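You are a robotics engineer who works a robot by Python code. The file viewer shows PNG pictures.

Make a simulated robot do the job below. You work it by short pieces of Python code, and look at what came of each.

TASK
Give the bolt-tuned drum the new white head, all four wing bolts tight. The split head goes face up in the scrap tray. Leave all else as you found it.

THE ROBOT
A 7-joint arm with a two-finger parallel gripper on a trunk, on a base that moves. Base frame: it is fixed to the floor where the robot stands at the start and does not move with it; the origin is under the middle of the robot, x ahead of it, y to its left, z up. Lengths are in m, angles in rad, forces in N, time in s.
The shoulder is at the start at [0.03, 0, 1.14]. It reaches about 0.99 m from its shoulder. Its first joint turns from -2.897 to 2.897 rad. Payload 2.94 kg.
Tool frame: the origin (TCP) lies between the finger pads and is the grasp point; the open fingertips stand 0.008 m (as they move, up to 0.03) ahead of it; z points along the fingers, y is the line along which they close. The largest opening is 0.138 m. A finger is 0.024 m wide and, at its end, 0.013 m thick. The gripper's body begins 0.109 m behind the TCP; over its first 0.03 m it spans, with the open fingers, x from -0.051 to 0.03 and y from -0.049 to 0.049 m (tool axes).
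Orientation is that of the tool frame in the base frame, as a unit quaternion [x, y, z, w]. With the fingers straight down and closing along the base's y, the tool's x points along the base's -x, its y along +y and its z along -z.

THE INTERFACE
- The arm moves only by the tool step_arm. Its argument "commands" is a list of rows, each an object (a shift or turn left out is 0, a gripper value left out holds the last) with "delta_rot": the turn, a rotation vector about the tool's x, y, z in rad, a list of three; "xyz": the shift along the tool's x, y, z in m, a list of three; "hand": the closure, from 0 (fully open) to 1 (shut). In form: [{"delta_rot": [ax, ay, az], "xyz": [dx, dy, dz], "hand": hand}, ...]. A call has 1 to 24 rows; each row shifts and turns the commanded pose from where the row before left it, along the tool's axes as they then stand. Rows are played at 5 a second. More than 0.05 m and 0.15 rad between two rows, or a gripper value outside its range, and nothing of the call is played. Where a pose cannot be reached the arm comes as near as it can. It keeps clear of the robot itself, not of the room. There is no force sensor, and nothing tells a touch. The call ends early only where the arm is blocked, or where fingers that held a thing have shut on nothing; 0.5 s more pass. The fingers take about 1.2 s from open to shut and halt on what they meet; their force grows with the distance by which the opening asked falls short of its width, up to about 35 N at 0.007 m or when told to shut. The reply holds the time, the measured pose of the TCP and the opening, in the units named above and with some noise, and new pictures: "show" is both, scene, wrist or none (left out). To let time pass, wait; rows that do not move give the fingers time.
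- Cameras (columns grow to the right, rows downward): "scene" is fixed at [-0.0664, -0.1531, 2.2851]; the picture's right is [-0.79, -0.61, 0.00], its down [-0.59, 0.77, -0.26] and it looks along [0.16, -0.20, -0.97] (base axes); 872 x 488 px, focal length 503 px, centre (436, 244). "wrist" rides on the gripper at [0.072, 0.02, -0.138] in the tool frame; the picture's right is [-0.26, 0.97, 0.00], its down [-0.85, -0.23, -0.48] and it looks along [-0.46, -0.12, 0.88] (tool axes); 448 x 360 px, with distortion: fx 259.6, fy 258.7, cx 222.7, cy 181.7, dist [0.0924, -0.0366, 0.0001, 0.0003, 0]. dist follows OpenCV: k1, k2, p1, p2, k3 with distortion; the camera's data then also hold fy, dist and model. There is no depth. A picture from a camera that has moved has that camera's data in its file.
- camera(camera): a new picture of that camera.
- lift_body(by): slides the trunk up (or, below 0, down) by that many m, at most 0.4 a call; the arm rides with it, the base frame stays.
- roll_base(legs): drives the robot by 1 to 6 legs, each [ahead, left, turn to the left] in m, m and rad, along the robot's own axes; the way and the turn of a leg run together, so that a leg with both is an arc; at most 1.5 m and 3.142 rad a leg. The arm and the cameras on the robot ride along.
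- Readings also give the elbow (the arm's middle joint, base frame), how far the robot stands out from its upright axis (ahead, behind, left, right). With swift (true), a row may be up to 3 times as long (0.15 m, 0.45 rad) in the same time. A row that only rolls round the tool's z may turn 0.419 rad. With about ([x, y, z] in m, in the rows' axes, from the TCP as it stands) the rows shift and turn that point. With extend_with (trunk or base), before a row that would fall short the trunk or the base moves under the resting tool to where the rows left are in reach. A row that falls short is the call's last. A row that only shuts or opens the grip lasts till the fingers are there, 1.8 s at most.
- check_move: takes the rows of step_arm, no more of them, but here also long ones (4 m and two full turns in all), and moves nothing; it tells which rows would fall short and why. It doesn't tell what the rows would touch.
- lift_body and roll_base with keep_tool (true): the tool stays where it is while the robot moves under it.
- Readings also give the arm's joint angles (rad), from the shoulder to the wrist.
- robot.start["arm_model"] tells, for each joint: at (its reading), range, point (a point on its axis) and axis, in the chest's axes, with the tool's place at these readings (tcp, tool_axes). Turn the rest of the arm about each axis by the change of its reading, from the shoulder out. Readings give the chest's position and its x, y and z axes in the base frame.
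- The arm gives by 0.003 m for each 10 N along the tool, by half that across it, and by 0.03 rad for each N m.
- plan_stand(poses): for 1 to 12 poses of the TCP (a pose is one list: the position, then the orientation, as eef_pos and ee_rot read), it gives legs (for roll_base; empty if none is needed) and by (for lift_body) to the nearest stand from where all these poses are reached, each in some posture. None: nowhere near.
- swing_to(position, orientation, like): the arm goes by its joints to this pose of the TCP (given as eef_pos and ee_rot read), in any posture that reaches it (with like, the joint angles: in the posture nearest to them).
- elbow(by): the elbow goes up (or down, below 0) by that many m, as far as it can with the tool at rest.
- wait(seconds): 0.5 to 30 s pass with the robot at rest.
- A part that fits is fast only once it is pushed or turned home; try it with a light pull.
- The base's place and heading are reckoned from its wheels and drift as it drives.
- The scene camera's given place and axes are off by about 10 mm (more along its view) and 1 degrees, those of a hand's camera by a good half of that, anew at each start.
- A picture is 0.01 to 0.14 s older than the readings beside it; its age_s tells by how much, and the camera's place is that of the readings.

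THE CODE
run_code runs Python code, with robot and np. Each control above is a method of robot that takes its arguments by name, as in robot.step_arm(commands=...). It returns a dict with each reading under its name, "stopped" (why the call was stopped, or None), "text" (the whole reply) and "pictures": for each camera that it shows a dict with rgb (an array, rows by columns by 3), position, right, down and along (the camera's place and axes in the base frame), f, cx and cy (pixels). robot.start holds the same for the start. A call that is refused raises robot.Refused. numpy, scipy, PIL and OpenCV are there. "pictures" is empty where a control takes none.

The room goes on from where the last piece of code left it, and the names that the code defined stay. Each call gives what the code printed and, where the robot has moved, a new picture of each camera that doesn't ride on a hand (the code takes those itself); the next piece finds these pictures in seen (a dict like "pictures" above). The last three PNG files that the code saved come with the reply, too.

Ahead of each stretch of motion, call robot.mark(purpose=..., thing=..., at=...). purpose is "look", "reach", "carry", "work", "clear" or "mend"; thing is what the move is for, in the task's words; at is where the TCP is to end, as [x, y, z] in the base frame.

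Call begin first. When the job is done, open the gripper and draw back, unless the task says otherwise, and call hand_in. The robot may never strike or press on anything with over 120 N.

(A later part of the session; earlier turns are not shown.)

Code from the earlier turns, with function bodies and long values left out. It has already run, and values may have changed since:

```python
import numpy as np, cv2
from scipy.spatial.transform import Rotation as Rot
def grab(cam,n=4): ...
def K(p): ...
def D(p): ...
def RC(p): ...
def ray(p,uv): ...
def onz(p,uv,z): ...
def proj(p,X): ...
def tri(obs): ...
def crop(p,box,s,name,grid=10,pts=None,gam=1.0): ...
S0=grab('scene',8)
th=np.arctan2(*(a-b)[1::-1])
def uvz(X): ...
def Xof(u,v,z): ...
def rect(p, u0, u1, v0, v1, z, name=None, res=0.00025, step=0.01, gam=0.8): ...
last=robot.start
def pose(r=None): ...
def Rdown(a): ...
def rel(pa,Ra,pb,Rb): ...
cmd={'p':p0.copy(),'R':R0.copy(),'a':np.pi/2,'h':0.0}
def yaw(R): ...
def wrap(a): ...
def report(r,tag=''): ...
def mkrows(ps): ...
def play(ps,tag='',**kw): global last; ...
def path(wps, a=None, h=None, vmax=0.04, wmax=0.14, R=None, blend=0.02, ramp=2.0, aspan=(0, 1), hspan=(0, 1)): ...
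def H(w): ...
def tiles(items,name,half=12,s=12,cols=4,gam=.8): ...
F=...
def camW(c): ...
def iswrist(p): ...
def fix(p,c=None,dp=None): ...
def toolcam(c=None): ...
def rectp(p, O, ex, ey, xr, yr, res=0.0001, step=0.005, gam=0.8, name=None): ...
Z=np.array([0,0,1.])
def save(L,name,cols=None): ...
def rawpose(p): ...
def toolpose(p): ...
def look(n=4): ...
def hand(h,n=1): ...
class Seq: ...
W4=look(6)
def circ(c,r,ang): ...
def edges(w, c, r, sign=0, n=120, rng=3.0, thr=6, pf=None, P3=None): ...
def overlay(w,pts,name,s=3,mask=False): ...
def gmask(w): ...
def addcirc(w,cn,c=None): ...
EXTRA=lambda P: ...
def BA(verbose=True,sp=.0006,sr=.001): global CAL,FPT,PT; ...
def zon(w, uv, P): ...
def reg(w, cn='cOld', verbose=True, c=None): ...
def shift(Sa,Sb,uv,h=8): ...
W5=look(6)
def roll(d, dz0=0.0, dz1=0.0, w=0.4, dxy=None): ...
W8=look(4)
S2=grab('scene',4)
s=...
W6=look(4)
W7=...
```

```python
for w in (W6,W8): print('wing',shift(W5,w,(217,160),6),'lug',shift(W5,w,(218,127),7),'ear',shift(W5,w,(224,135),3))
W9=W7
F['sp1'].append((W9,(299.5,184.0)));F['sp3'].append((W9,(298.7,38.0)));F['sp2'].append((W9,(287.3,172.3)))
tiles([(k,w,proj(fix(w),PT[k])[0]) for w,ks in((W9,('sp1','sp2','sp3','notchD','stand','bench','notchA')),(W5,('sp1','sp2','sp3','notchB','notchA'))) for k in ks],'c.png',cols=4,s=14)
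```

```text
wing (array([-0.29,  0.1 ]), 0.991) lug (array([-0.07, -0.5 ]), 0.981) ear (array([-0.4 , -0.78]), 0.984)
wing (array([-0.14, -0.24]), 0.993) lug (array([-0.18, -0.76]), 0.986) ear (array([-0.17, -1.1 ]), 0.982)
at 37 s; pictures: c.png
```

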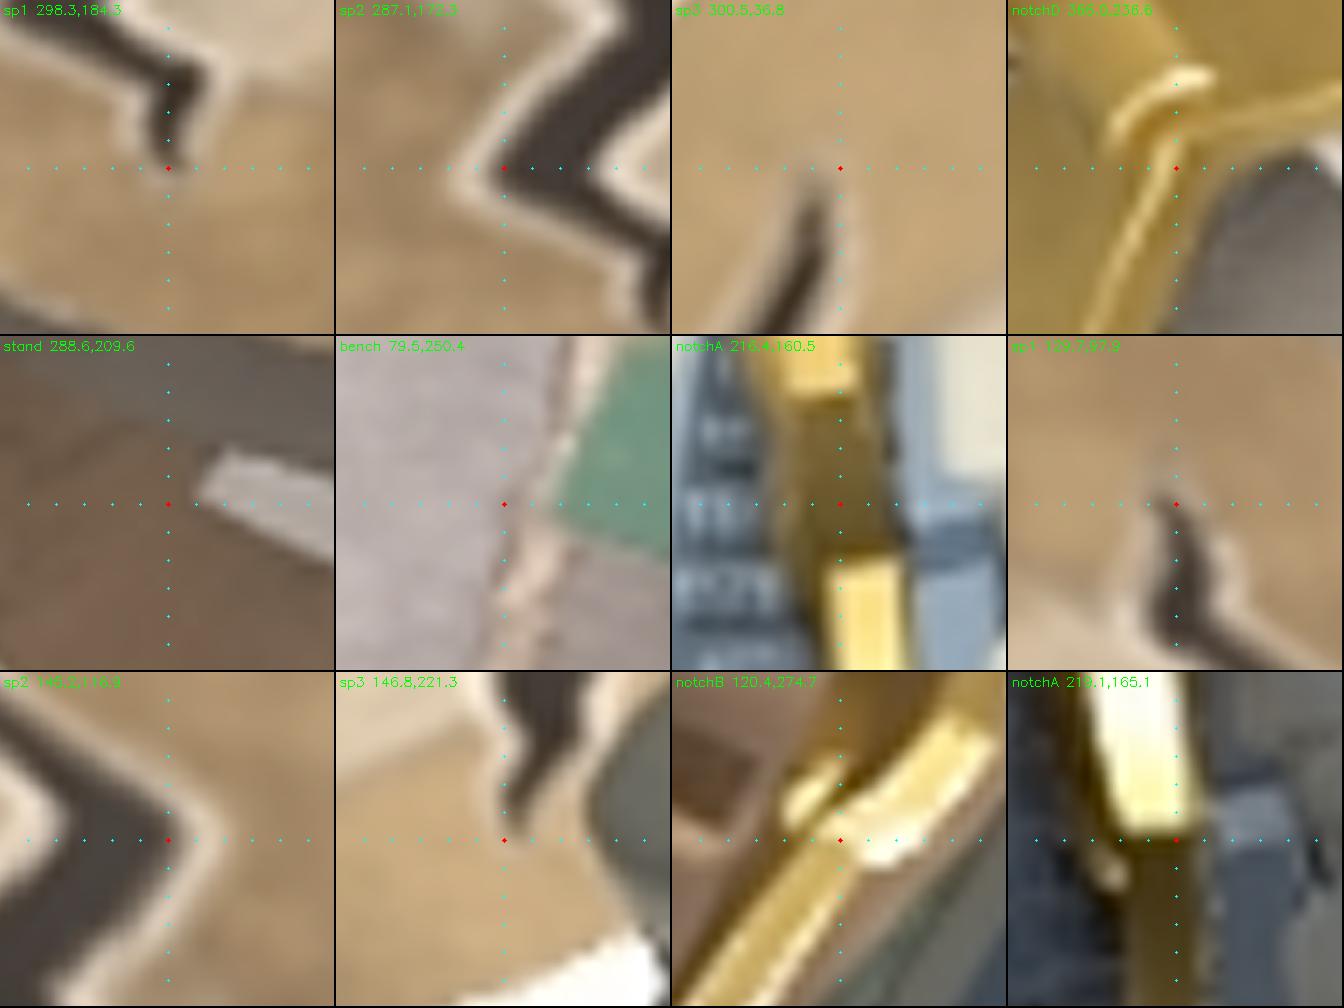

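```python
F['sp1'][-1]=(W9,(298.7,184.9));F['sp2'][-1]=(W9,(287.2,172.5));F['sp3'][-1]=(W9,(298.7,38.0))
F['notchD'].append((W9,(363.3,236.2)));F['stand'].append((W9,(290.3,209.2)));F['bench'].append((W9,(82.2,251.3)))
F['sp1'].append((W5,(128.6,96.3)));F['sp2'].append((W5,(146.1,116.4)));F['sp3'].append((W5,(147.8,221.2)));F['notchB'].append((W5,(120.4,275.2)))
addcirc(W9,'cOld');addcirc(W5,'cOld')
F['nA4']=[(W4,(218.2,164.5))];F['nA5']=[(W5,(217.9,164.6))];F['nA9']=[(W9,(218.3,164.6))]
for k in('nA4','nA5','nA9'): PT[k]=PT['notchA'].copy()
def sq(P):
    A,B,C,Dd=[P['notch'+k] for k in 'ABCD'];c=(A+B+C+Dd)/4;r90=lambda v:np.array([v[1],-v[0]])
    return list(np.r_[(A+C-B-Dd)[:2],r90(A-C)-(B-Dd)[:2]]/.0003)
EXTRA=lambda P:[(P['notch'+k][2]-P['notchA'][2])/.0002 for k in 'BCD']+[(P[k][2]-P['cOld'][2])/.0002 for k in('sp1','sp2','sp3')]+sq(P)+[x for k,n in(('nA4',.55),('nA5',.62),('nA9',3.1)) for x in (P[k]-P['notchA']-Z*n*.001)/[.0003,.0003,.0003*n]]
BA(sp=.0008,sr=.0015)
```

```text
notchA [ 0.4906 -0.2609  1.0539] [[0.3, 1.0], [-0.0, 0.3], [-0.5, -0.9], [0.2, -0.3]]
sp1 [ 0.5622 -0.2537  1.0346] [[-0.1, 0.2], [0.9, 0.0], [-0.3, -0.7], [0.4, 0.2], [0.2, 0.1], [0.1, -0.2], [0.3, 0.7]]
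sp2 [ 0.5473 -0.2494  1.0346] [[0.2, -0.8], [0.3, 0.7], [0.6, -0.4], [0.0, 0.1], [0.3, 0.2], [-0.0, 0.0], [-1.0, 0.1]]
sp3 [ 0.4971 -0.1725  1.0346] [[-0.1, -0.1], [-0.2, 0.8], [-0.3, 0.7], [0.4, -0.1], [-0.3, -0.2]]
stand [ 0.7192 -0.3838  0.8003] [[0.2, 0.0], [-0.0, -0.2], [0.2, -0.1], [0.2, 0.0], [-0.4, -0.0]]
bench [ 0.4012 -0.7049  0.7866] [[-0.5, -0.6], [0.3, 0.3], [-0.5, 0.4], [0.4, 0.2], [-0.0, -0.3]]
disc [-0.6751 -1.1905  0.0496] [[0.1, 0.0], [-0.0, -0.1], [-0.2, -0.1]]
notchD [ 0.6271 -0.2583  1.0539] [[-0.4, -0.2], [-0.5, -0.3], [-0.2, -0.2], [3.9, -0.0]]
h1 [ 0.4591 -0.0164  0.836 ] [[-0.0, -0.0], [-0.0, -0.0]]
h2 [ 0.5089 -0.0152  0.8354] [[-0.1, -0.1], [-0.0, -0.1]]
notchC [ 0.6241 -0.1213  1.0539] [[-0.5, -0.4], [-0.4, -0.1]]
notchB [ 0.4876 -0.1241  1.054 ] [[0.1, -0.1], [-0.2, -0.2], [0.2, -0.4]]
nA4 [ 0.4909 -0.261   1.0544] [[0.3, 0.2]]
nA5 [ 0.4908 -0.2609  1.0545] [[0.3, 0.1]]
nA9 [ 0.4911 -0.2609  1.0575] [[-0.6, -0.2]]
cOld [ 0.5576 -0.1914  1.0347] dot 37 med 0.22
cOld [ 0.5576 -0.1914  1.0347] ring 40 med 0.26
cOld [ 0.5576 -0.1914  1.0347] dot 33 med 0.31
cOld [ 0.5576 -0.1914  1.0347] ring 30 med 0.21
cOld [ 0.5576 -0.1914  1.0347] dot 47 med 0.15
cOld [ 0.5576 -0.1914  1.0347] ring 29 med 0.18
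cOld [ 0.5576 -0.1914  1.0347] dot 60 med 0.16
cOld [ 0.5576 -0.1914  1.0347] ring 88 med 0.23
cOld [ 0.5576 -0.1914  1.0347] dot 59 med 0.25
cOld [ 0.5576 -0.1914  1.0347] ring 82 med 0.3
cOld [ 0.5576 -0.1914  1.0347] dot 58 med 0.17
cOld [ 0.5576 -0.1914  1.0347] ring 73 med 0.25
d1 [ 0.0131  0.0335 -0.0063] [[-0.1, -0.1], [-0.0, 0.1]]
p1 [ 0.0132  0.0345 -0.0462] [[-0.0, -0.1], [0.0, 0.1]]
t1 [0.0116 0.0204 0.0287] [[0.1, 0.1], [0.1, -0.0]]
t1- [-0.0116  0.0204  0.0287] [[0.0, -0.1]]
d0 [ 0.0131  0.0818 -0.0277] [[0.0, -0.0], [0.1, 0.1]]
t0 [0.0115 0.0684 0.0084] [[-0.1, -0.3], [-0.1, 0.1]]
t0- [-0.0114  0.0683  0.0085] [[0.0, 0.8], [0.0, -0.3]]
d2 [ 0.0131  0.0231 -0.0071] [[0.0, 0.1], [-0.0, -0.1]]
cal [ 0.0016  0.0023 -0.0057 -0.0159  0.0079 -0.0038  0.004  -0.014  -0.0166
  0.0056 -0.0135 -0.0188] 
sd [0.0007 0.0004 0.002  0.0017 0.0016 0.0009 0.0064 0.0059 0.008  0.0036
 0.0037 0.0029] {'dot': np.float64(0.026567638892993246), 'ring': np.float64(0.054808366673224126)}
dp [[ -0.4   1.    0.9  -0.8   0.7   0.1]
 [ -0.2  -0.6   0.3   0.4  -0.4 -10.4]
 [ -0.4   0.3   0.2   0.1   0.   -7. ]
 [ -0.1  -0.    0.   -0.5  -0.    3.2]
 [  0.7  -0.5  -1.4   2.5  -1.1   1.9]
 [  0.6  -0.   -0.2  -1.    0.6   0.6]]
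sd {'notchA': [0.4, 0.4, 1.8], 'notchD': [1.1, 0.7, 1.8], 'h1': [1.3, 2.8, 4.7], 'h2': [1.5, 2.9, 4.7], 'notchC': [0.9, 1.5, 1.8], 'notchB': [0.6, 1.1, 1.8], 'nA4': [0.5, 0.5, 1.8], 'nA5': [0.5, 0.5, 1.8], 'nA9': [0.5, 0.5, 1.9], 'cOld': [0.5, 0.8, 1.8]}
at 37 s; pictures: none, as the robot has not moved
```

```python
play(roll(np.radians(190),dz0=.0003),'turn');W7=look(4);t=reg(W7)
print('wing',shift(W5,W7,(217,160),6),'lug',shift(W5,W7,(218,127),7))
crop(W7,(165,100,315,220),7,'b.png')
```

```text
turn t=39.4 uvz [ 0.4907 -0.2611  1.0732] err(mm) [-1.   0.8 -4.7] a=235.0 roterr [0.0002 0.002  0.0013] grip 0.0095 q [0.391, 0.476, 0.363, 1.508, -0.176, 1.189, -2.894] 
  tool [ 0.4909 -0.2611  1.076 ] err [-0.7  0.7 -3.8] rot [-0.001   0.0036  0.0042]
  reg tool [ 0.4903 -0.2605  1.0747] vs cmd [-1.4  1.4 -3.2] n [117, 96] med 0.23
wing (array([-0.3 ,  0.23]), 0.99) lug (array([-0.27, -0.78]), 0.976)
at 39 s; pictures: scene, b.png
```

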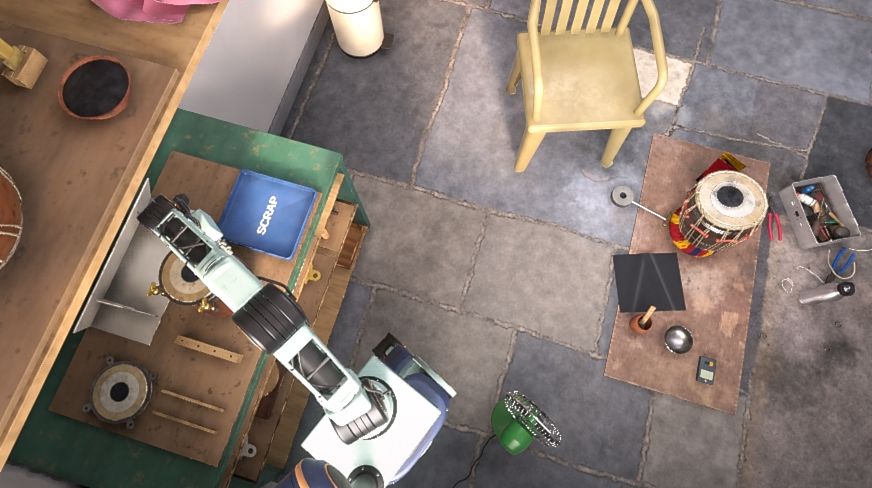

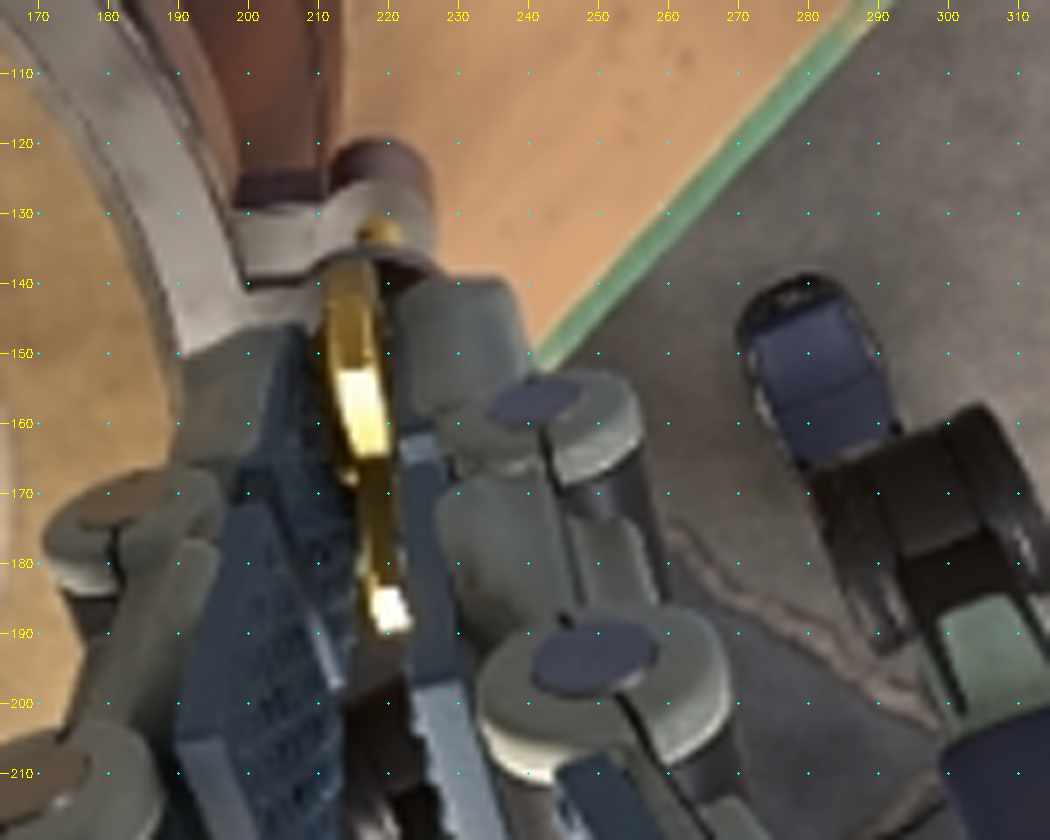

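```python
F['notchD'][-1]=(W9,(368.3,236.2));F['sp2'][-1]=(W5,(145.1,116.4))
BA(sp=.0008,sr=.0015,verbose=False);print({k:uvz(PT[k]) for k in PT})
turns=3.62
def stroke(zgrip,ang=360,back=360,pull=.003,dxy=None):
    with Seq() as s:
        s.add(hand(H(.048)));s.add(roll(-np.radians(back),dz0=zgrip-cmd['p'][2],dxy=dxy));s.add(hand(1.))
    play(s.ps,'back')
    assert .007<last['grip_width']<.012
    play(roll(np.radians(ang),dz0=.001,dz1=pull),'turn');w=look(4);t=reg(w)
    return w,t[2]-cmd['p'][2]
for i in range(2):
    w,e=stroke(1.0712+turns*.001);turns+=1
    print(turns,'wing',shift(W5,w,(217,160),6),'lug',shift(W5,w,(218,127),7))
    if e>-.002: break
crop(w,(165,100,315,220),7,'b.png')
```

```text
cal [ 0.0015  0.0023 -0.0058 -0.0154  0.0076 -0.0039  0.0042 -0.0136 -0.0163
  0.006  -0.0131 -0.0195] 
sd [0.0007 0.0004 0.002  0.0017 0.0016 0.0009 0.0064 0.0058 0.008  0.0036
 0.0037 0.0028] {'dot': np.float64(0.0265689071240645), 'ring': np.float64(0.05481761125141123)}
dp [[ -0.4   1.1   1.   -0.8   0.8   0.1]
 [ -0.2  -0.6   0.3   0.6  -0.5 -11.9]
 [ -0.4   0.3   0.2   0.3   0.   -8.6]
 [ -0.1  -0.    0.   -0.6  -0.1   2.6]
 [  0.6  -0.5  -1.6   1.7  -0.9   2.4]
 [  0.5  -0.1  -0.3  -1.    0.5   0.6]]
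sd {'notchA': [0.4, 0.4, 1.8], 'notchD': [1.1, 0.6, 1.8], 'h1': [1.3, 2.7, 4.6], 'h2': [1.5, 2.9, 4.7], 'notchC': [0.8, 1.5, 1.8], 'notchB': [0.6, 1.1, 1.8], 'nA4': [0.5, 0.5, 1.8], 'nA5': [0.5, 0.5, 1.8], 'nA9': [0.5, 0.5, 1.9], 'cOld': [0.5, 0.8, 1.8]}
{'notchA': array([ 0.4907, -0.2609,  1.054 ]), 'sp1': array([ 0.5622, -0.2536,  1.0345]), 'sp2': array([ 0.5474, -0.2493,  1.0345]), 'sp3': array([ 0.4971, -0.1725,  1.0346]), 'stand': array([ 0.72  , -0.3839,  0.799 ]), 'bench': array([ 0.4014, -0.7056,  0.7857]), 'disc': array([-0.6759, -1.1933,  0.0476]), 'notchD': array([ 0.6272, -0.2579,  1.0541]), 'h1': array([ 0.4587, -0.0166,  0.8365]), 'h2': array([ 0.5085, -0.0154,  0.8358]), 'cOld': array([ 0.5575, -0.1914,  1.0346]), 'notchC': array([ 0.6239, -0.1211,  1.0539]), 'notchB': array([ 0.4875, -0.1242,  1.0541]), 'nA4': array([ 0.4909, -0.2611,  1.0545]), 'nA5': array([ 0.4909, -0.2609,  1.0546]), 'nA9': array([ 0.4911, -0.2608,  1.0574])}
back t=44.9 uvz [ 0.4914 -0.261   1.0744] err(mm) [-0.4  0.8 -0.4] a=-125.0 roterr [0.0002 0.002  0.0053] grip 0.0095 q [-0.454, 0.593, -0.864, 1.504, 0.464, 1.257, 2.922] 
turn t=48.9 uvz [ 0.4902 -0.2604  1.0791] err(mm) [-1.5  1.5  0.3] a=235.0 roterr [-0.0037  0.0025 -0.0029] grip 0.0091 q [0.407, 0.476, 0.387, 1.501, -0.19, 1.201, -2.887] 
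  tool [ 0.4905 -0.261   1.0789] err [-1.5  1.   0.2] rot [-0.0015  0.0033 -0.0002]
  reg tool [ 0.4907 -0.2607  1.0793] vs cmd [-1.1  1.2  0.5] n [117, 95] med 0.22
4.62 wing (array([-0.64, -0.62]), 0.982) lug (array([-0.52, -2.64]), 0.964)
at 49 s; pictures: scene, b.png
```

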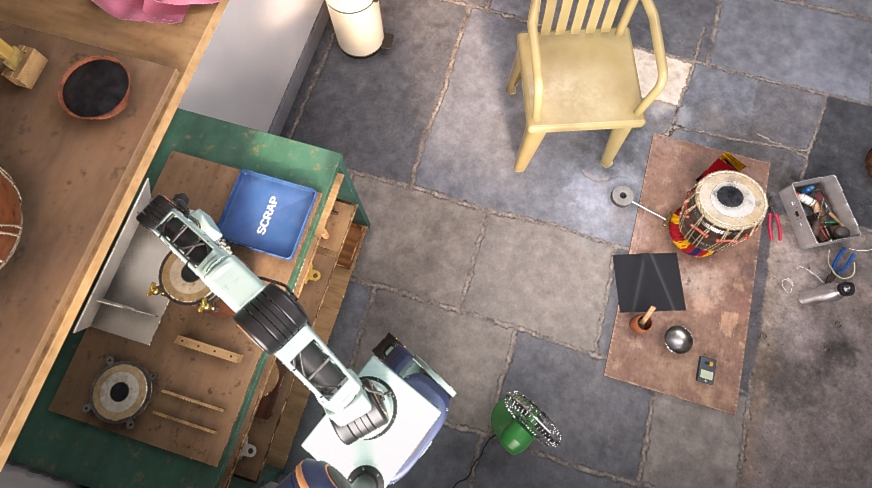

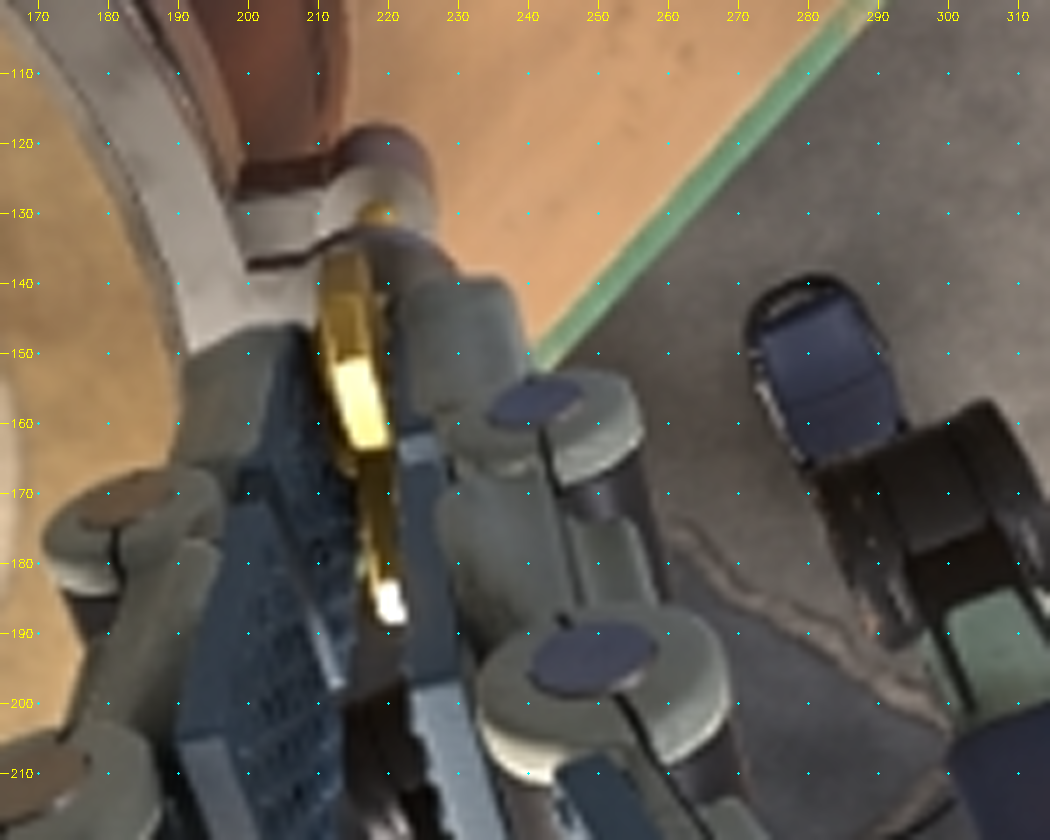

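```python
BA(sp=.0008,sr=np.array([.0015,.0015,.006]),verbose=False);print({k:uvz(PT[k]) for k in PT})
robot.mark(purpose='carry',thing='wing bolt to the holed block',at=(PT['h1']+Z*.042).tolist())
play(path([cmd['p']+Z*.052],a=th+np.radians(190),vmax=.01),'lift');W10=look(6);reg(W10)
crop(W10,(0,0,448,360),3,'a.png',grid=20);crop(W10,(180,95,260,195),10,'b.png')
```

```text
cal [ 0.0013  0.0023 -0.0054 -0.0154  0.0076 -0.0039  0.0045 -0.0124 -0.0168
  0.0073 -0.0126 -0.0208] 
sd [0.0007 0.0004 0.002  0.0017 0.0016 0.0009 0.0065 0.0059 0.008  0.0037
 0.0036 0.0037] {'dot': np.float64(0.026549761284355138), 'ring': np.float64(0.05477764208836154)}
dp [[ -0.5   1.1   1.1  -0.6   0.8  -0.5]
 [  0.   -0.6   0.3   0.6  -0.4 -14.7]
 [ -0.2   0.3   0.2   0.2   0.2 -11.2]
 [ -0.3  -0.   -0.   -0.4  -0.    5.7]
 [  0.5  -0.4  -1.6   1.3  -1.3   2. ]
 [  0.5  -0.1  -0.3  -0.9   0.5   1.8]]
sd {'notchA': [0.4, 0.4, 1.8], 'notchD': [1.1, 0.7, 1.8], 'h1': [1.5, 2.8, 4.7], 'h2': [1.7, 2.9, 4.7], 'notchC': [1.0, 1.5, 1.8], 'notchB': [0.7, 1.1, 1.8], 'nA4': [0.5, 0.5, 1.8], 'nA5': [0.5, 0.5, 1.8], 'nA9': [0.5, 0.5, 1.9], 'cOld': [0.6, 0.8, 1.8]}
{'notchA': array([ 0.4908, -0.261 ,  1.0538]), 'sp1': array([ 0.5621, -0.2536,  1.0343]), 'sp2': array([ 0.5473, -0.2493,  1.0343]), 'sp3': array([ 0.497 , -0.1726,  1.0344]), 'stand': array([ 0.7209, -0.3841,  0.7976]), 'bench': array([ 0.4022, -0.7067,  0.7846]), 'disc': array([-0.6759, -1.1985,  0.0446]), 'notchD': array([ 0.6272, -0.2579,  1.0539]), 'h1': array([ 0.4581, -0.0172,  0.8372]), 'h2': array([ 0.5078, -0.016 ,  0.8365]), 'cOld': array([ 0.5574, -0.1914,  1.0344]), 'notchC': array([ 0.624 , -0.1212,  1.0537]), 'notchB': array([ 0.4876, -0.1243,  1.0539]), 'nA4': array([ 0.4908, -0.261 ,  1.0544]), 'nA5': array([ 0.4909, -0.2609,  1.0544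]), 'nA9': array([ 0.4911, -0.2609,  1.0572])}
lift t=50.8 uvz [ 0.4912 -0.2597  1.1322] err(mm) [-0.5  2.2  1.4] a=190.0 roterr [ 0.0027  0.0008 -0.0025] grip 0.0091 q [0.309, 0.426, 0.253, 1.401, -0.105, 1.325, -2.164] 
  tool [ 0.4909 -0.2606  1.1315] err [-0.6  1.6  1.4] rot [ 0.0042  0.0014 -0.0006]
  reg tool [ 0.4896 -0.2596  1.131 ] vs cmd [-2.2  2.2  0.2] n [53, 56] med 0.17
at 51 s; pictures: scene, a.png, b.png
```

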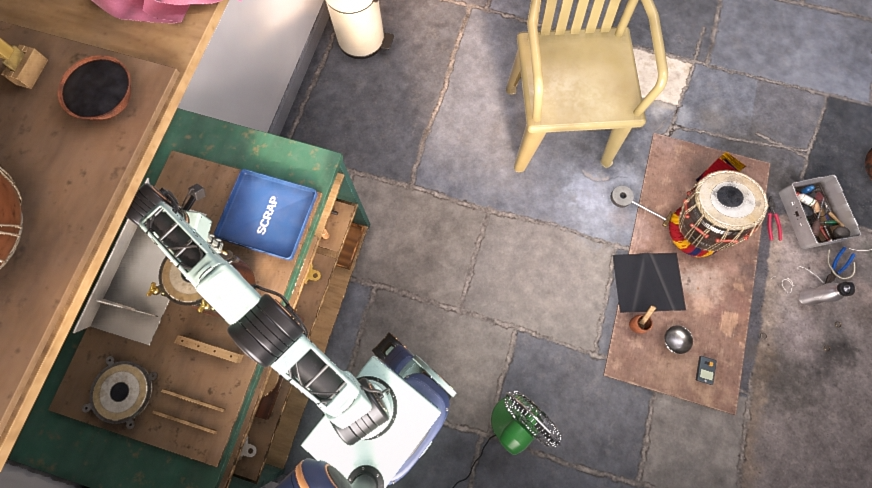

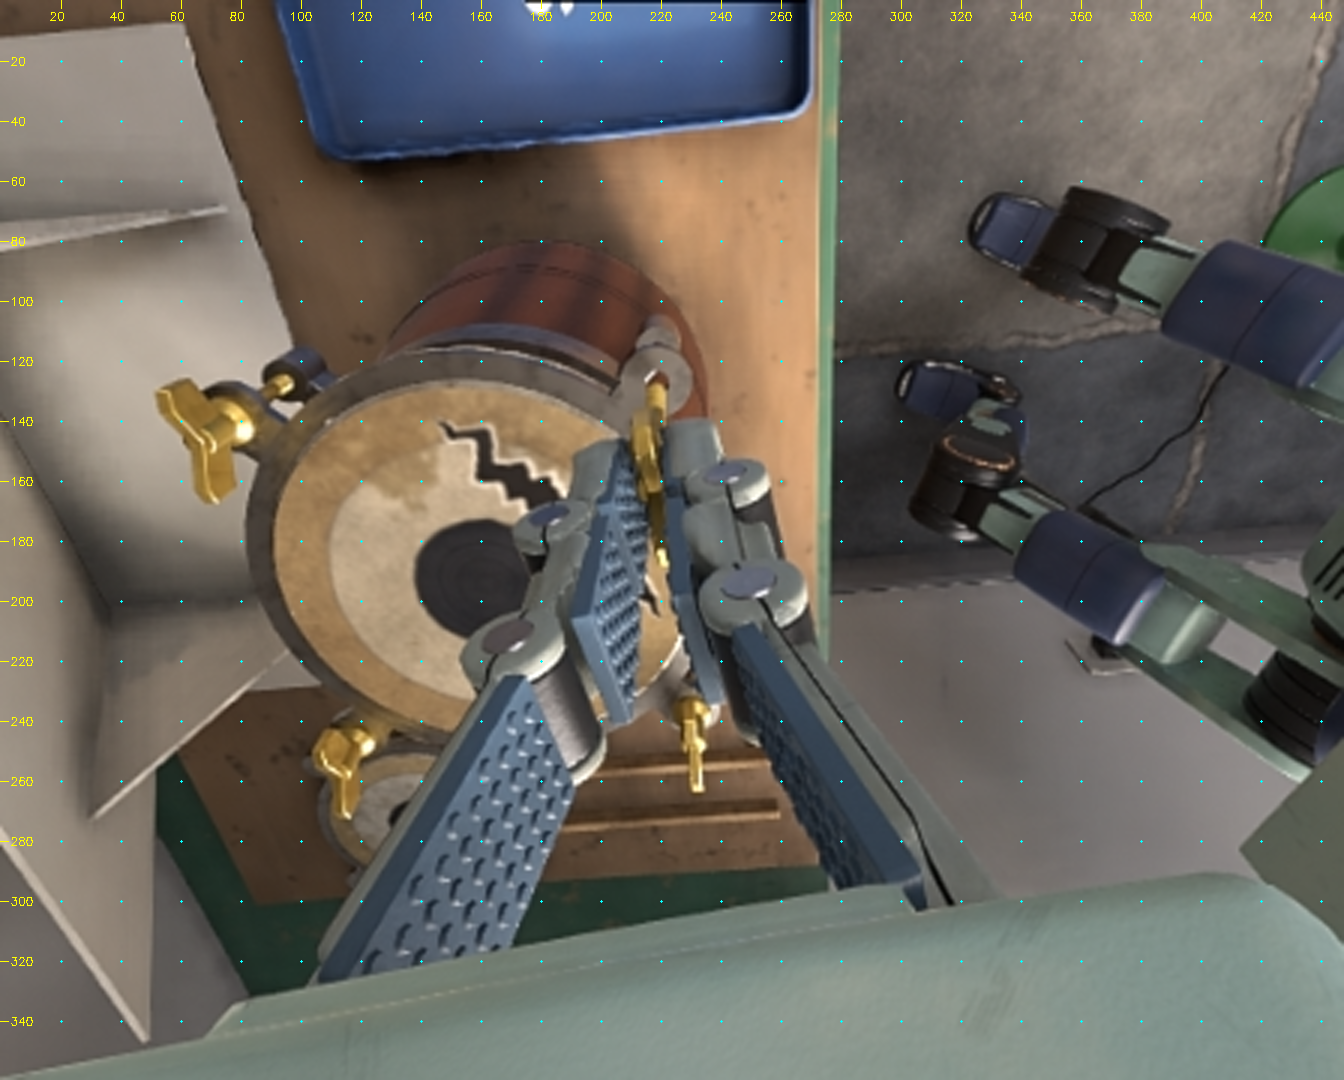

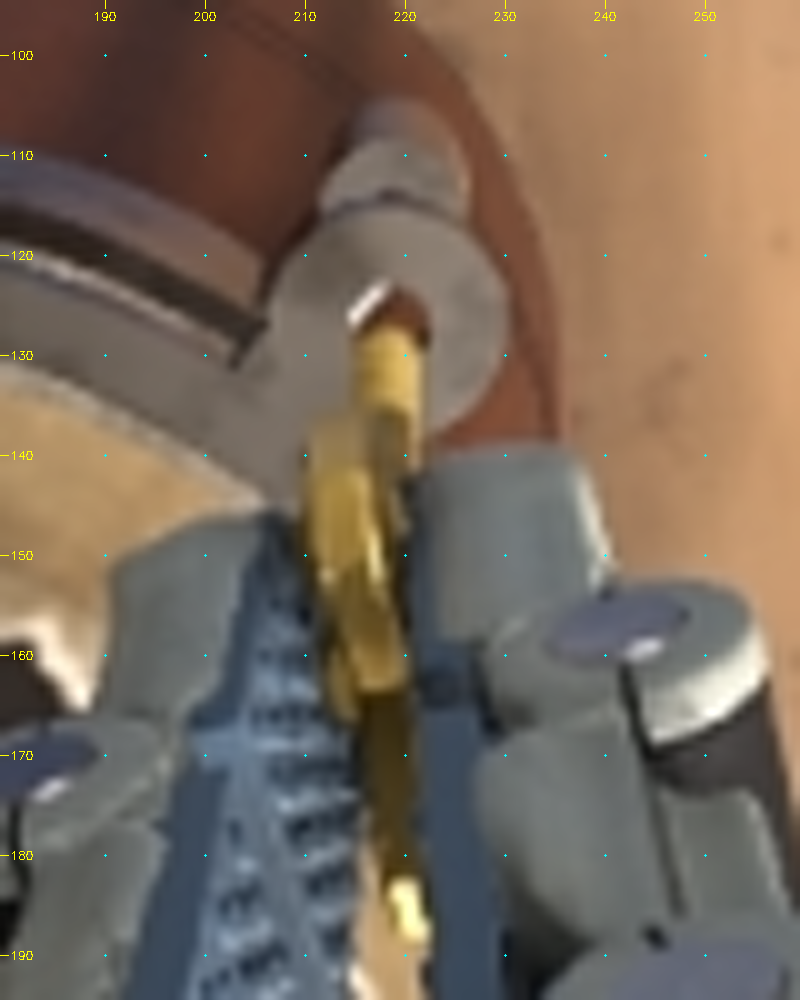

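```python
def intool(uv,z=None,x=None):
    o,d=ray(toolcam(),uv)
    return o+d*((z-o[2])/d[2] if z is not None else (x-o[0])/d[0])
print('tip',intool((218.3,130.2),x=0),'notch',intool((217.7,163.6),x=0))
def pred(w,ks,name,s=14,cols=4):
    it=[(k,w,proj(fix(w),PT[k] if isinstance(k,str) else k)[0]) for k in ks]
    for k,_,uv in it: print(k,np.round(uv,1))
    tiles([(k if isinstance(k,str) else '',a,b) for k,a,b in it],name,cols=cols,s=s)
PT['earA']=PT['notchA']-Z*.022
pred(W10,['sp1','sp2','sp3','notchB','notchC','notchD','stand','earA'],'a.png')
```

```text
tip [ 0.     -0.0005  0.0925] notch [ 0.     -0.0002  0.0193]
sp1 [144.9 140.4]
sp2 [161.  143.5]
sp3 [219.5 204.7]
notchB [231.3 249.2]
notchC [112.4 259.4]
notchD [ 64.1 148.5]
stand [57.2  7.5]
earA [217.9 126.6]
at 51 s; pictures: a.png
```

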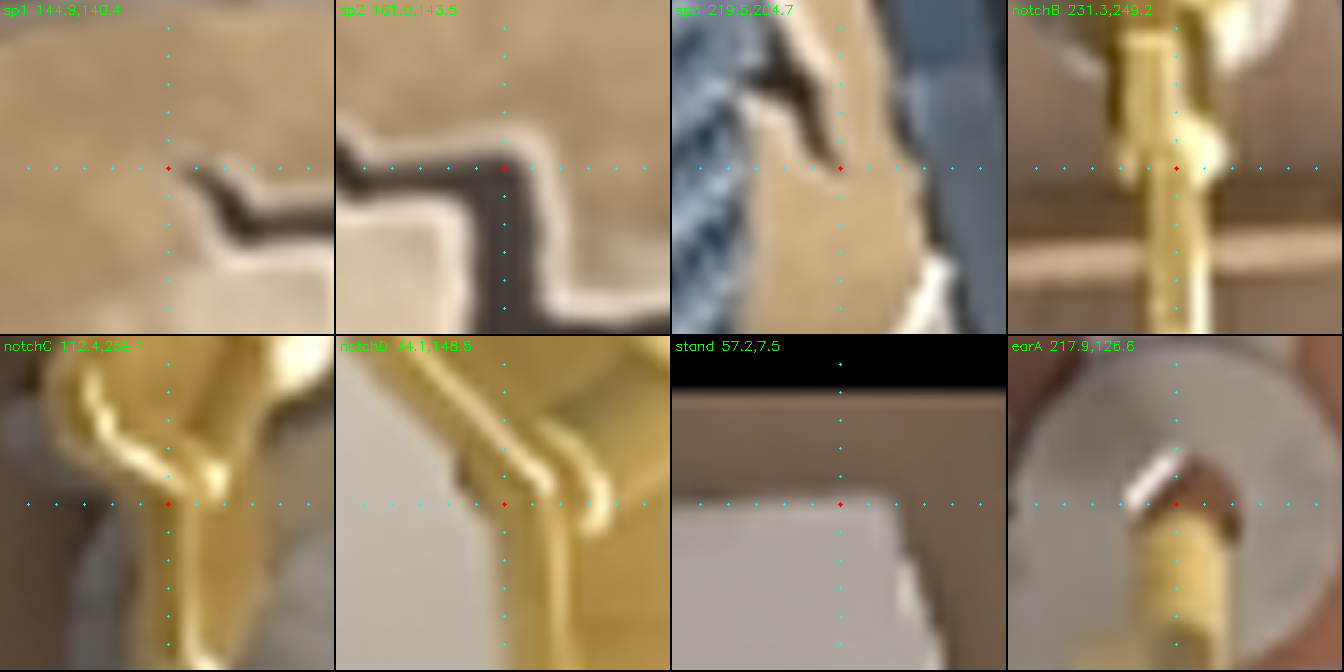

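```python
for k,uv in {'sp1':(145.8,140.4),'sp2':(161.4,143.4),'sp3':(219.4,205.0),'notchB':(231.0,248.6),'notchC':(112.9,258.9),'notchD':(65.9,147.9),'stand':(60.6,6.7)}.items(): F[k].append((W10,uv))
addcirc(W10,'cOld')
SR=np.array([.0015,.0015,.006])
BA(sp=.0008,sr=SR,verbose=False);print({k:uvz(PT[k]) for k in PT})
h=PT['h1']
ps=path([Xof(.488,-.258,1.16),Xof(.445,-.12,1.165),np.r_[h[:2],1.11],np.r_[h[:2],.965]],a=th,blend=.05,wmax=.148,ramp=1.5,aspan=(0,.95));print(len(ps))
play(ps,'carry');W11=look(6)
crop(W11,(0,0,448,360),3,'a.png',grid=20,pts=proj(fix(W11),[PT['h1'],PT['h2']]));crop(W11,(180,80,340,170),8,'b.png')
```

```text
cal [ 0.0012  0.0026 -0.0058 -0.0141  0.0058 -0.0042  0.0056 -0.0122 -0.0132
  0.0053 -0.0109 -0.0186] 
sd [0.0006 0.0004 0.0019 0.0015 0.0015 0.0009 0.0064 0.0056 0.0075 0.0033
 0.0037 0.0037] {'dot': np.float64(0.026624103258305044), 'ring': np.float64(0.05492647180386038)}
dp [[ -0.4   1.4   1.3  -1.    1.1   1.1]
 [  0.2  -0.6   0.4   1.1  -0.7 -12.3]
 [ -0.1   0.3   0.2   0.8  -0.1  -9. ]
 [ -0.1  -0.1  -0.1  -0.6  -0.1   5.7]
 [  0.6  -0.5  -1.5   0.8  -1.1   3.8]
 [  0.6  -0.1  -0.4  -1.3   0.2   2.7]
 [ -0.9  -0.   -0.    0.3   0.5  -7.9]]
sd {'notchA': [0.4, 0.4, 1.7], 'notchD': [1.0, 0.7, 1.8], 'h1': [1.5, 2.6, 4.6], 'h2': [1.7, 2.7, 4.6], 'notchC': [0.9, 1.4, 1.8], 'notchB': [0.7, 1.0, 1.8], 'nA4': [0.4, 0.4, 1.8], 'nA5': [0.4, 0.4, 1.8], 'nA9': [0.5, 0.5, 1.9], 'cOld': [0.5, 0.7, 1.8]}
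{'notchA': array([ 0.4909, -0.261 ,  1.0538]), 'sp1': array([ 0.5624, -0.2538,  1.0341]), 'sp2': array([ 0.5476, -0.2495,  1.0341]), 'sp3': array([ 0.4973, -0.1725,  1.0342]), 'stand': array([ 0.7204, -0.3847,  0.7964]), 'bench': array([ 0.4004, -0.7068,  0.784 ]), 'disc': array([-0.6819, -1.1951,  0.0442]), 'notchD': array([ 0.6273, -0.258 ,  1.0539]), 'h1': array([ 0.459 , -0.0162,  0.8355]), 'h2': array([ 0.5089, -0.015 ,  0.8346]), 'cOld': array([ 0.5579, -0.1914,  1.0342]), 'notchC': array([ 0.6242, -0.1214,  1.0538]), 'notchB': array([ 0.4878, -0.1245,  1.0539]), 'nA4': array([ 0.491 , -0.2611,  1.0544]), 'nA5': array([ 0.491 , -0.261 ,  1.0544]), 'nA9': array([ 0.4912, -0.2609,  1.0571]), 'earA': array([ 0.4908, -0.261 ,  1.0318])}
26
carry t=56.2 uvz [ 0.4584 -0.0144  0.9855] err(mm) [-0.6  1.8 -0. ] a=0.0 roterr [ 0.0034  0.0049 -0.0027] grip 0.0091 q [-0.326, 0.333, 0.03, 1.983, -0.009, 0.829, 1.564] 
carry t=57.0 uvz [ 0.4587 -0.017   0.9656] err(mm) [-0.3 -0.8  0.6] a=0.0 roterr [ 0.0034  0.0049 -0.0027] grip 0.0091 q [-0.328, 0.37, 0.028, 1.998, -0.01, 0.775, 1.564] 
  tool [ 0.4582 -0.0161  0.9651] err [-0.7 -0.6  0.2] rot [ 0.0042  0.0046 -0.0025]
at 57 s; pictures: scene, a.png, b.png
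```

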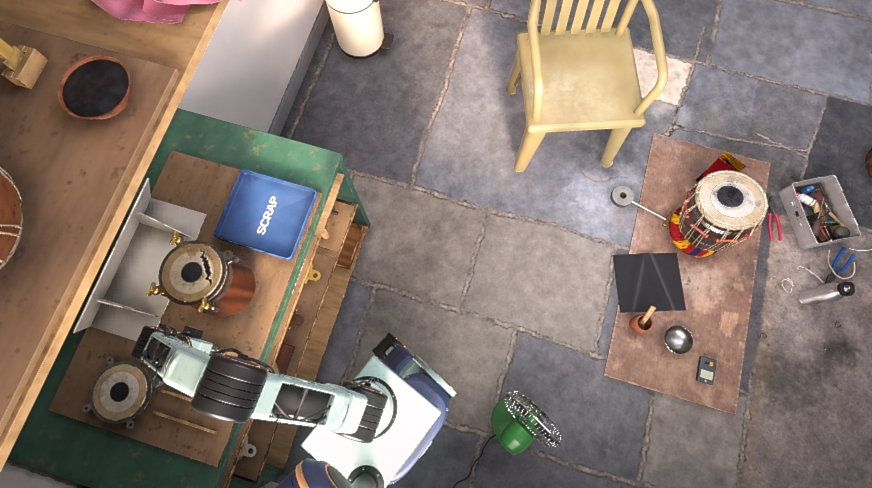

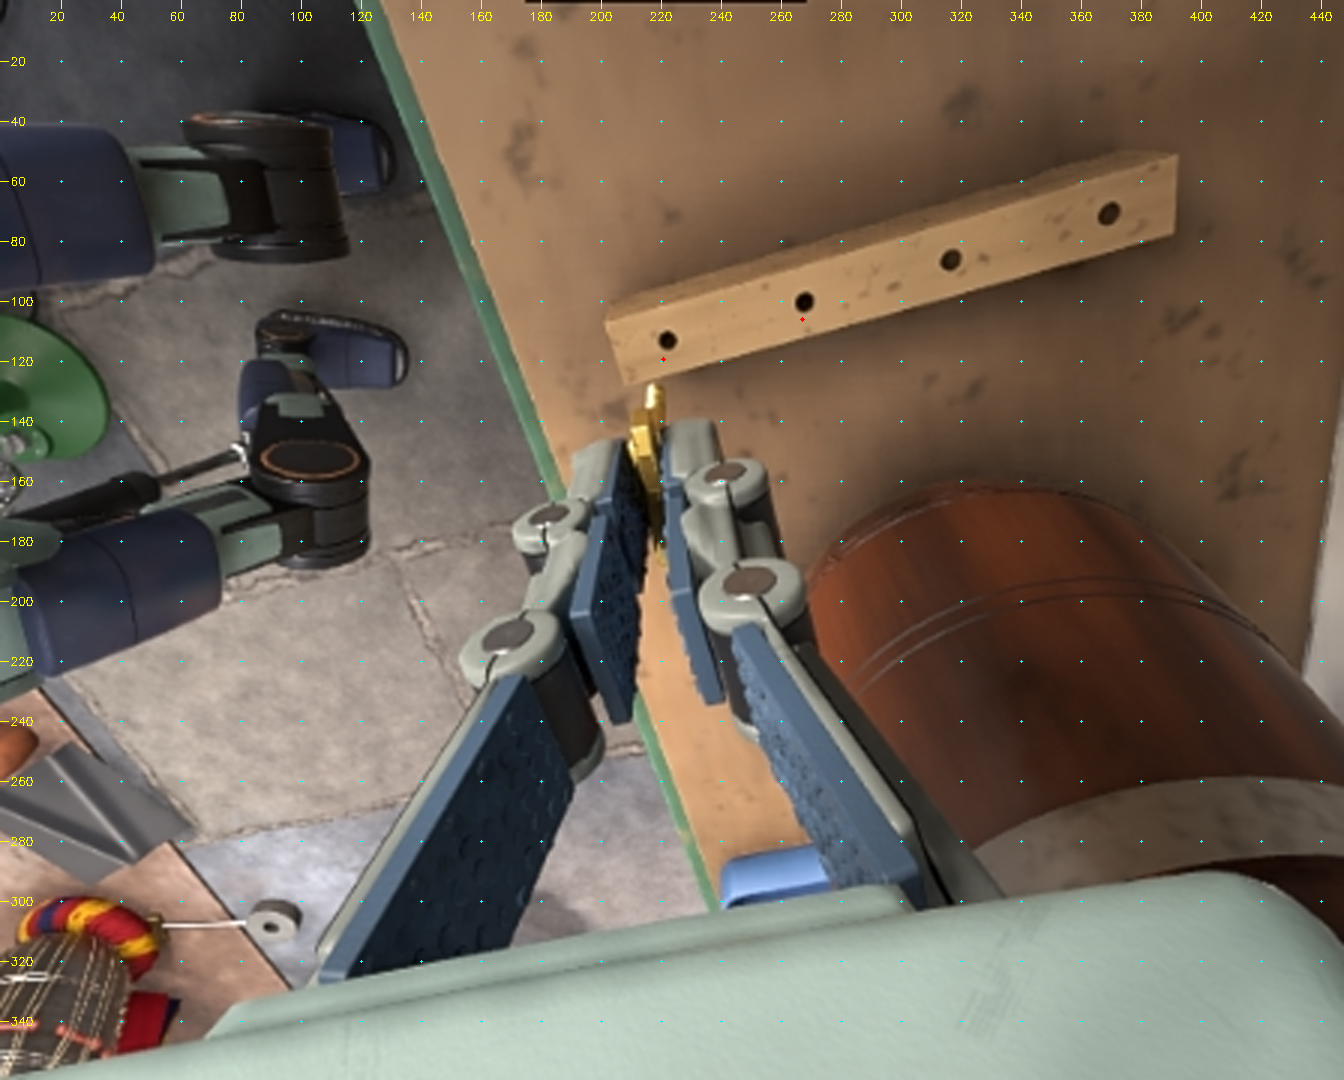

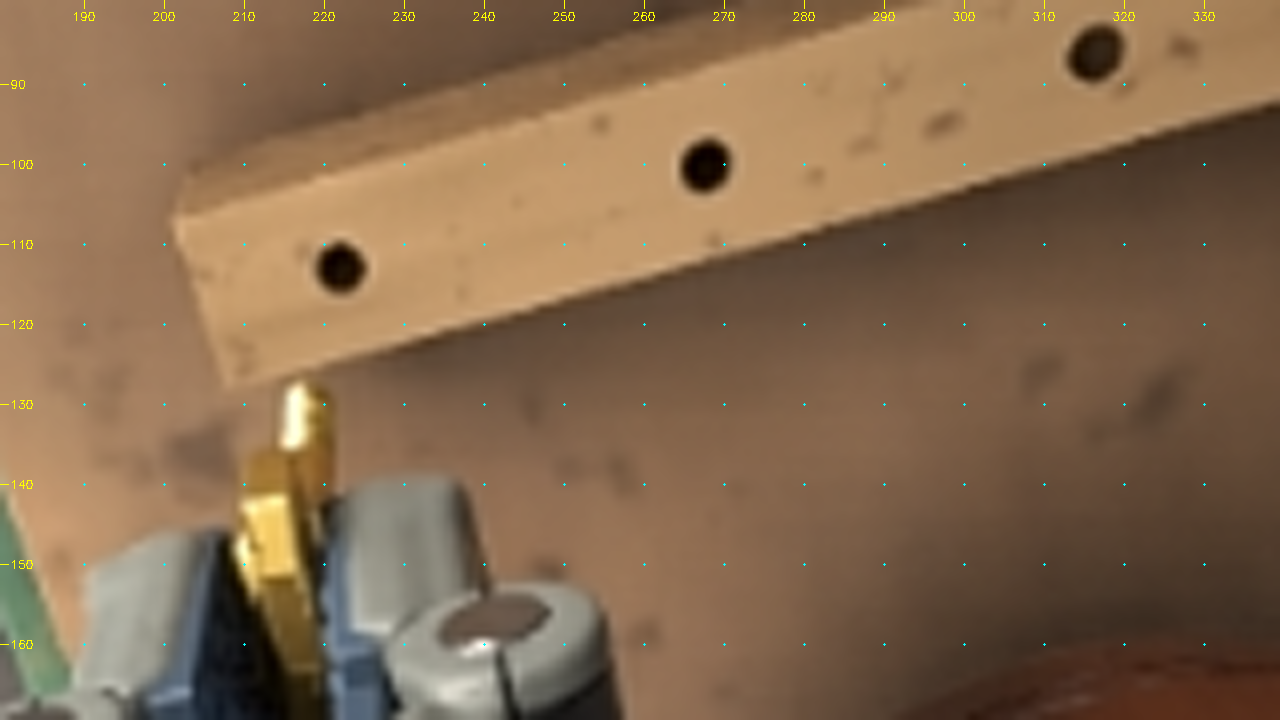

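```python
def blob(w,uv,r=6):
    g=w['rgb'].astype(float).mean(2);u,v=uv
    for it in range(3):
        x0,y0=int(round(u)),int(round(v));ys,xs=np.mgrid[y0-r:y0+r+1,x0-r:x0+r+1];a=g[ys,xs];d=np.hypot(xs-u,ys-v)
        bg=np.median(a[(d>r-1.2)&(d<=r)]);wt=np.clip((bg-a)/(bg-a[d<=r].min())-.2,0,.55)*(d<=r)
        u,v=(wt*xs).sum()/wt.sum(),(wt*ys).sum()/wt.sum()
    return (u,v)
F['h3']=[(S0,blob(S0,(197.8,345.6),3))];F['h4']=[(S0,blob(S0,(181.8,340.4),3))]
F['h1'][0]=(S0,blob(S0,(230.6,355.8),3));F['h2'][0]=(S0,blob(S0,(214.3,350.7),3))
for k,uv in zip(('h1','h2','h3','h4'),((222,113),(267.7,100),(316.5,86),(369,70.6))): F[k].append((W11,blob(W11,uv)));print(F[k][-1][1])
F['disc'].append((W11,blob(W11,(90,308.6),4)))
EX0=EXTRA
EXTRA=lambda P:EX0(P)+[(P[k][2]-P['h1'][2])/.0002 for k in('h2','h3','h4')]+list((P['h1']-2*P['h2']+P['h3'])/.0002)+list((P['h4']-2*P['h3']+P['h2'])/.0002)
BA(sp=.0008,sr=SR,verbose=True)
```

```text
(np.float64(222.0929450878667), np.float64(113.06927039567424))
(np.float64(267.6975542339133), np.float64(100.28872353804235))
(np.float64(316.50440890125174), np.float64(86.23862308762169))
(np.float64(369.2537977597053), np.float64(70.83934325609943))
notchA [ 0.4908 -0.2609  1.0533] [[0.4, 1.2], [-0.0, 0.3], [-0.6, -0.9], [0.1, -0.3]]
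sp1 [ 0.5626 -0.2537  1.0335] [[-0.0, 0.3], [0.7, 0.1], [-0.2, -0.7], [0.1, 0.2], [0.2, 0.1], [0.2, -0.3], [0.3, 0.7], [-0.2, -0.1]]
sp2 [ 0.5478 -0.2494  1.0336] [[0.3, -0.7], [0.2, 0.6], [0.6, -0.4], [-0.0, 0.0], [0.1, 0.1], [0.2, 0.1], [-0.2, -0.0], [0.2, 0.1]]
sp3 [ 0.4974 -0.172   1.0336] [[-0.1, -0.1], [-0.1, 0.8], [-0.3, 0.6], [0.2, 0.0], [-0.2, -0.2], [-0.1, 0.2]]
stand [ 0.72   -0.3849  0.7968] [[0.1, -0.2], [-0.2, -0.0], [0.3, -0.3], [-0.0, 0.2], [-0.2, -0.2], [-0.9, 0.4]]
bench [ 0.3992 -0.7062  0.7843] [[-0.6, -1.2], [0.1, 0.3], [-0.5, 0.4], [0.1, 0.3], [0.3, -0.1]]
disc [-0.6853 -1.1921  0.0437] [[0.0, -0.1], [-0.0, -0.1], [-0.2, -0.2], [0.1, 0.2]]
notchD [ 0.6277 -0.2581  1.0534] [[-0.5, -0.4], [-0.6, -0.3], [-0.1, -0.4], [-0.2, -0.1], [-0.7, 0.0]]
h1 [ 0.4621 -0.0132  0.8285] [[-0.3, 0.2], [-0.1, 0.1], [-0.1, 0.1]]
h2 [ 0.5117 -0.0124  0.8285] [[-0.2, 0.2], [-0.1, -0.3], [0.0, 0.0]]
notchC [ 0.6247 -0.121   1.0533] [[-0.0, -0.1], [-0.2, -0.2], [-0.6, -0.1]]
notchB [ 0.4879 -0.1238  1.0534] [[0.3, -0.1], [-0.1, -0.4], [0.4, -0.4], [-0.1, 0.8]]
nA4 [ 0.4909 -0.261   1.0538] [[0.1, 0.2]]
nA5 [ 0.491  -0.2609  1.0539] [[0.1, 0.2]]
nA9 [ 0.4911 -0.2608  1.0566] [[-0.5, -0.1]]
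h3 [ 0.5612 -0.0115  0.8285] [[0.1, 0.1], [0.1, 0.0]]
h4 [ 0.6107 -0.0106  0.8285] [[0.1, 0.1], [0.1, 0.1]]
cOld [ 0.5582 -0.1912  1.0336] dot 37 med 0.23
cOld [ 0.5582 -0.1912  1.0336] ring 40 med 0.29
cOld [ 0.5582 -0.1912  1.0336] dot 33 med 0.32
cOld [ 0.5582 -0.1912  1.0336] ring 30 med 0.18
cOld [ 0.5582 -0.1912  1.0336] dot 47 med 0.14
cOld [ 0.5582 -0.1912  1.0336] ring 29 med 0.18
cOld [ 0.5582 -0.1912  1.0336] dot 60 med 0.14
cOld [ 0.5582 -0.1912  1.0336] ring 88 med 0.21
cOld [ 0.5582 -0.1912  1.0336] dot 59 med 0.24
cOld [ 0.5582 -0.1912  1.0336] ring 82 med 0.3
cOld [ 0.5582 -0.1912  1.0336] dot 58 med 0.18
cOld [ 0.5582 -0.1912  1.0336] ring 73 med 0.26
cOld [ 0.5582 -0.1912  1.0336] dot 27 med 0.12
cOld [ 0.5582 -0.1912  1.0336] ring 43 med 0.3
d1 [ 0.0129  0.0337 -0.0057] [[-0.1, -0.1], [-0.0, 0.1]]
p1 [ 0.0128  0.0348 -0.0455] [[-0.0, -0.1], [0.0, 0.1]]
t1 [0.0116 0.0204 0.029 ] [[0.0, 0.1], [0.1, 0.0]]
t1- [-0.0116  0.0204  0.029 ] [[0.0, -0.1]]
d0 [ 0.0129  0.0821 -0.0273] [[0.1, -0.1], [0.1, 0.1]]
t0 [0.0115 0.0685 0.0086] [[-0.1, -0.3], [-0.1, 0.2]]
t0- [-0.0114  0.0684  0.0087] [[-0.0, 0.8], [0.0, -0.3]]
d2 [ 0.0129  0.0233 -0.0065] [[-0.0, 0.1], [-0.0, -0.1]]
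cal [ 0.0015  0.0027 -0.0059 -0.0149  0.006  -0.0042  0.0046 -0.0143 -0.0095
  0.0031 -0.0112 -0.0176] 
sd [0.0006 0.0003 0.0018 0.0015 0.0014 0.0009 0.0058 0.0051 0.0054 0.0032
 0.0033 0.0032] {'dot': np.float64(0.02671592868645588), 'ring': np.float64(0.05511430015500516)}
dp [[-0.5  1.4  0.9 -0.1  1.   1. ]
 [-0.  -0.3  0.4  1.  -0.3 -9.6]
 [-0.3  0.6  0.2  0.8  0.2 -6.3]
 [-0.  -0.1 -0.2 -0.7  0.   6.5]
 [ 0.3 -0.3 -1.5  0.8 -0.7  6. ]
 [ 0.7 -0.1 -0.5 -1.3  0.4  3.7]
 [-0.9 -0.  -0.   0.4  0.4 -5.5]
 [ 0.9 -0.9  0.5 -0.4 -1.3 -5.5]]
sd {'notchA': [0.4, 0.4, 1.8], 'notchD': [0.8, 0.6, 1.8], 'h1': [0.8, 1.0, 2.3], 'h2': [0.9, 1.0, 2.3], 'notchC': [0.8, 1.1, 1.8], 'notchB': [0.6, 0.8, 1.8], 'nA4': [0.4, 0.4, 1.8], 'nA5': [0.4, 0.4, 1.8], 'nA9': [0.5, 0.5, 1.9], 'h3': [1.0, 1.1, 2.3], 'h4': [1.3, 1.2, 2.3], 'cOld': [0.5, 0.6, 1.8]}
at 57 s; pictures: none, as the robot has not moved
```

```python
def actual(w):
    t,R=toolpose(w);dp=w.get('dp',np.zeros(6));return t+dp[:3],R@Rot.from_rotvec(dp[3:]).as_matrix()
def world(w,x): t,R=actual(w);return t+R@x
TIPZ=.0925
tip=intool((218.1,130.3),z=TIPZ);print(tip)
d=PT['h1']-world(W11,tip);print(uvz(d))
play(path([cmd['p']+d+Z*.016],vmax=.012),'hover');W12=look(8)
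print(proj(fix(W12),[PT[k] for k in('h1','h2','h3','h4')]))
crop(W12,(198,110,238,150),24,'a.png',grid=5,pts=[(218.1,130.3)])
```

```text
[ 0.0002 -0.0007  0.0925]
[ 0.0045  0.0035 -0.0446]
hover t=58.3 uvz [ 0.4621 -0.0113  0.936 ] err(mm) [-1.4  1.4 -0.4] a=0.0 roterr [ 0.0034  0.0049 -0.0027] grip 0.0091 q [-0.34, 0.435, 0.026, 2.002, -0.012, 0.709, 1.576] 
  tool [ 0.4627 -0.0118  0.9366] err [-0.7  1.   0.3] rot [ 0.0037  0.0029 -0.0015]
[[219.3213 127.0936]
 [268.837  113.3056]
 [322.1187  98.1173]
 [380.2153  81.3537]]
at 58 s; pictures: scene, a.png
```

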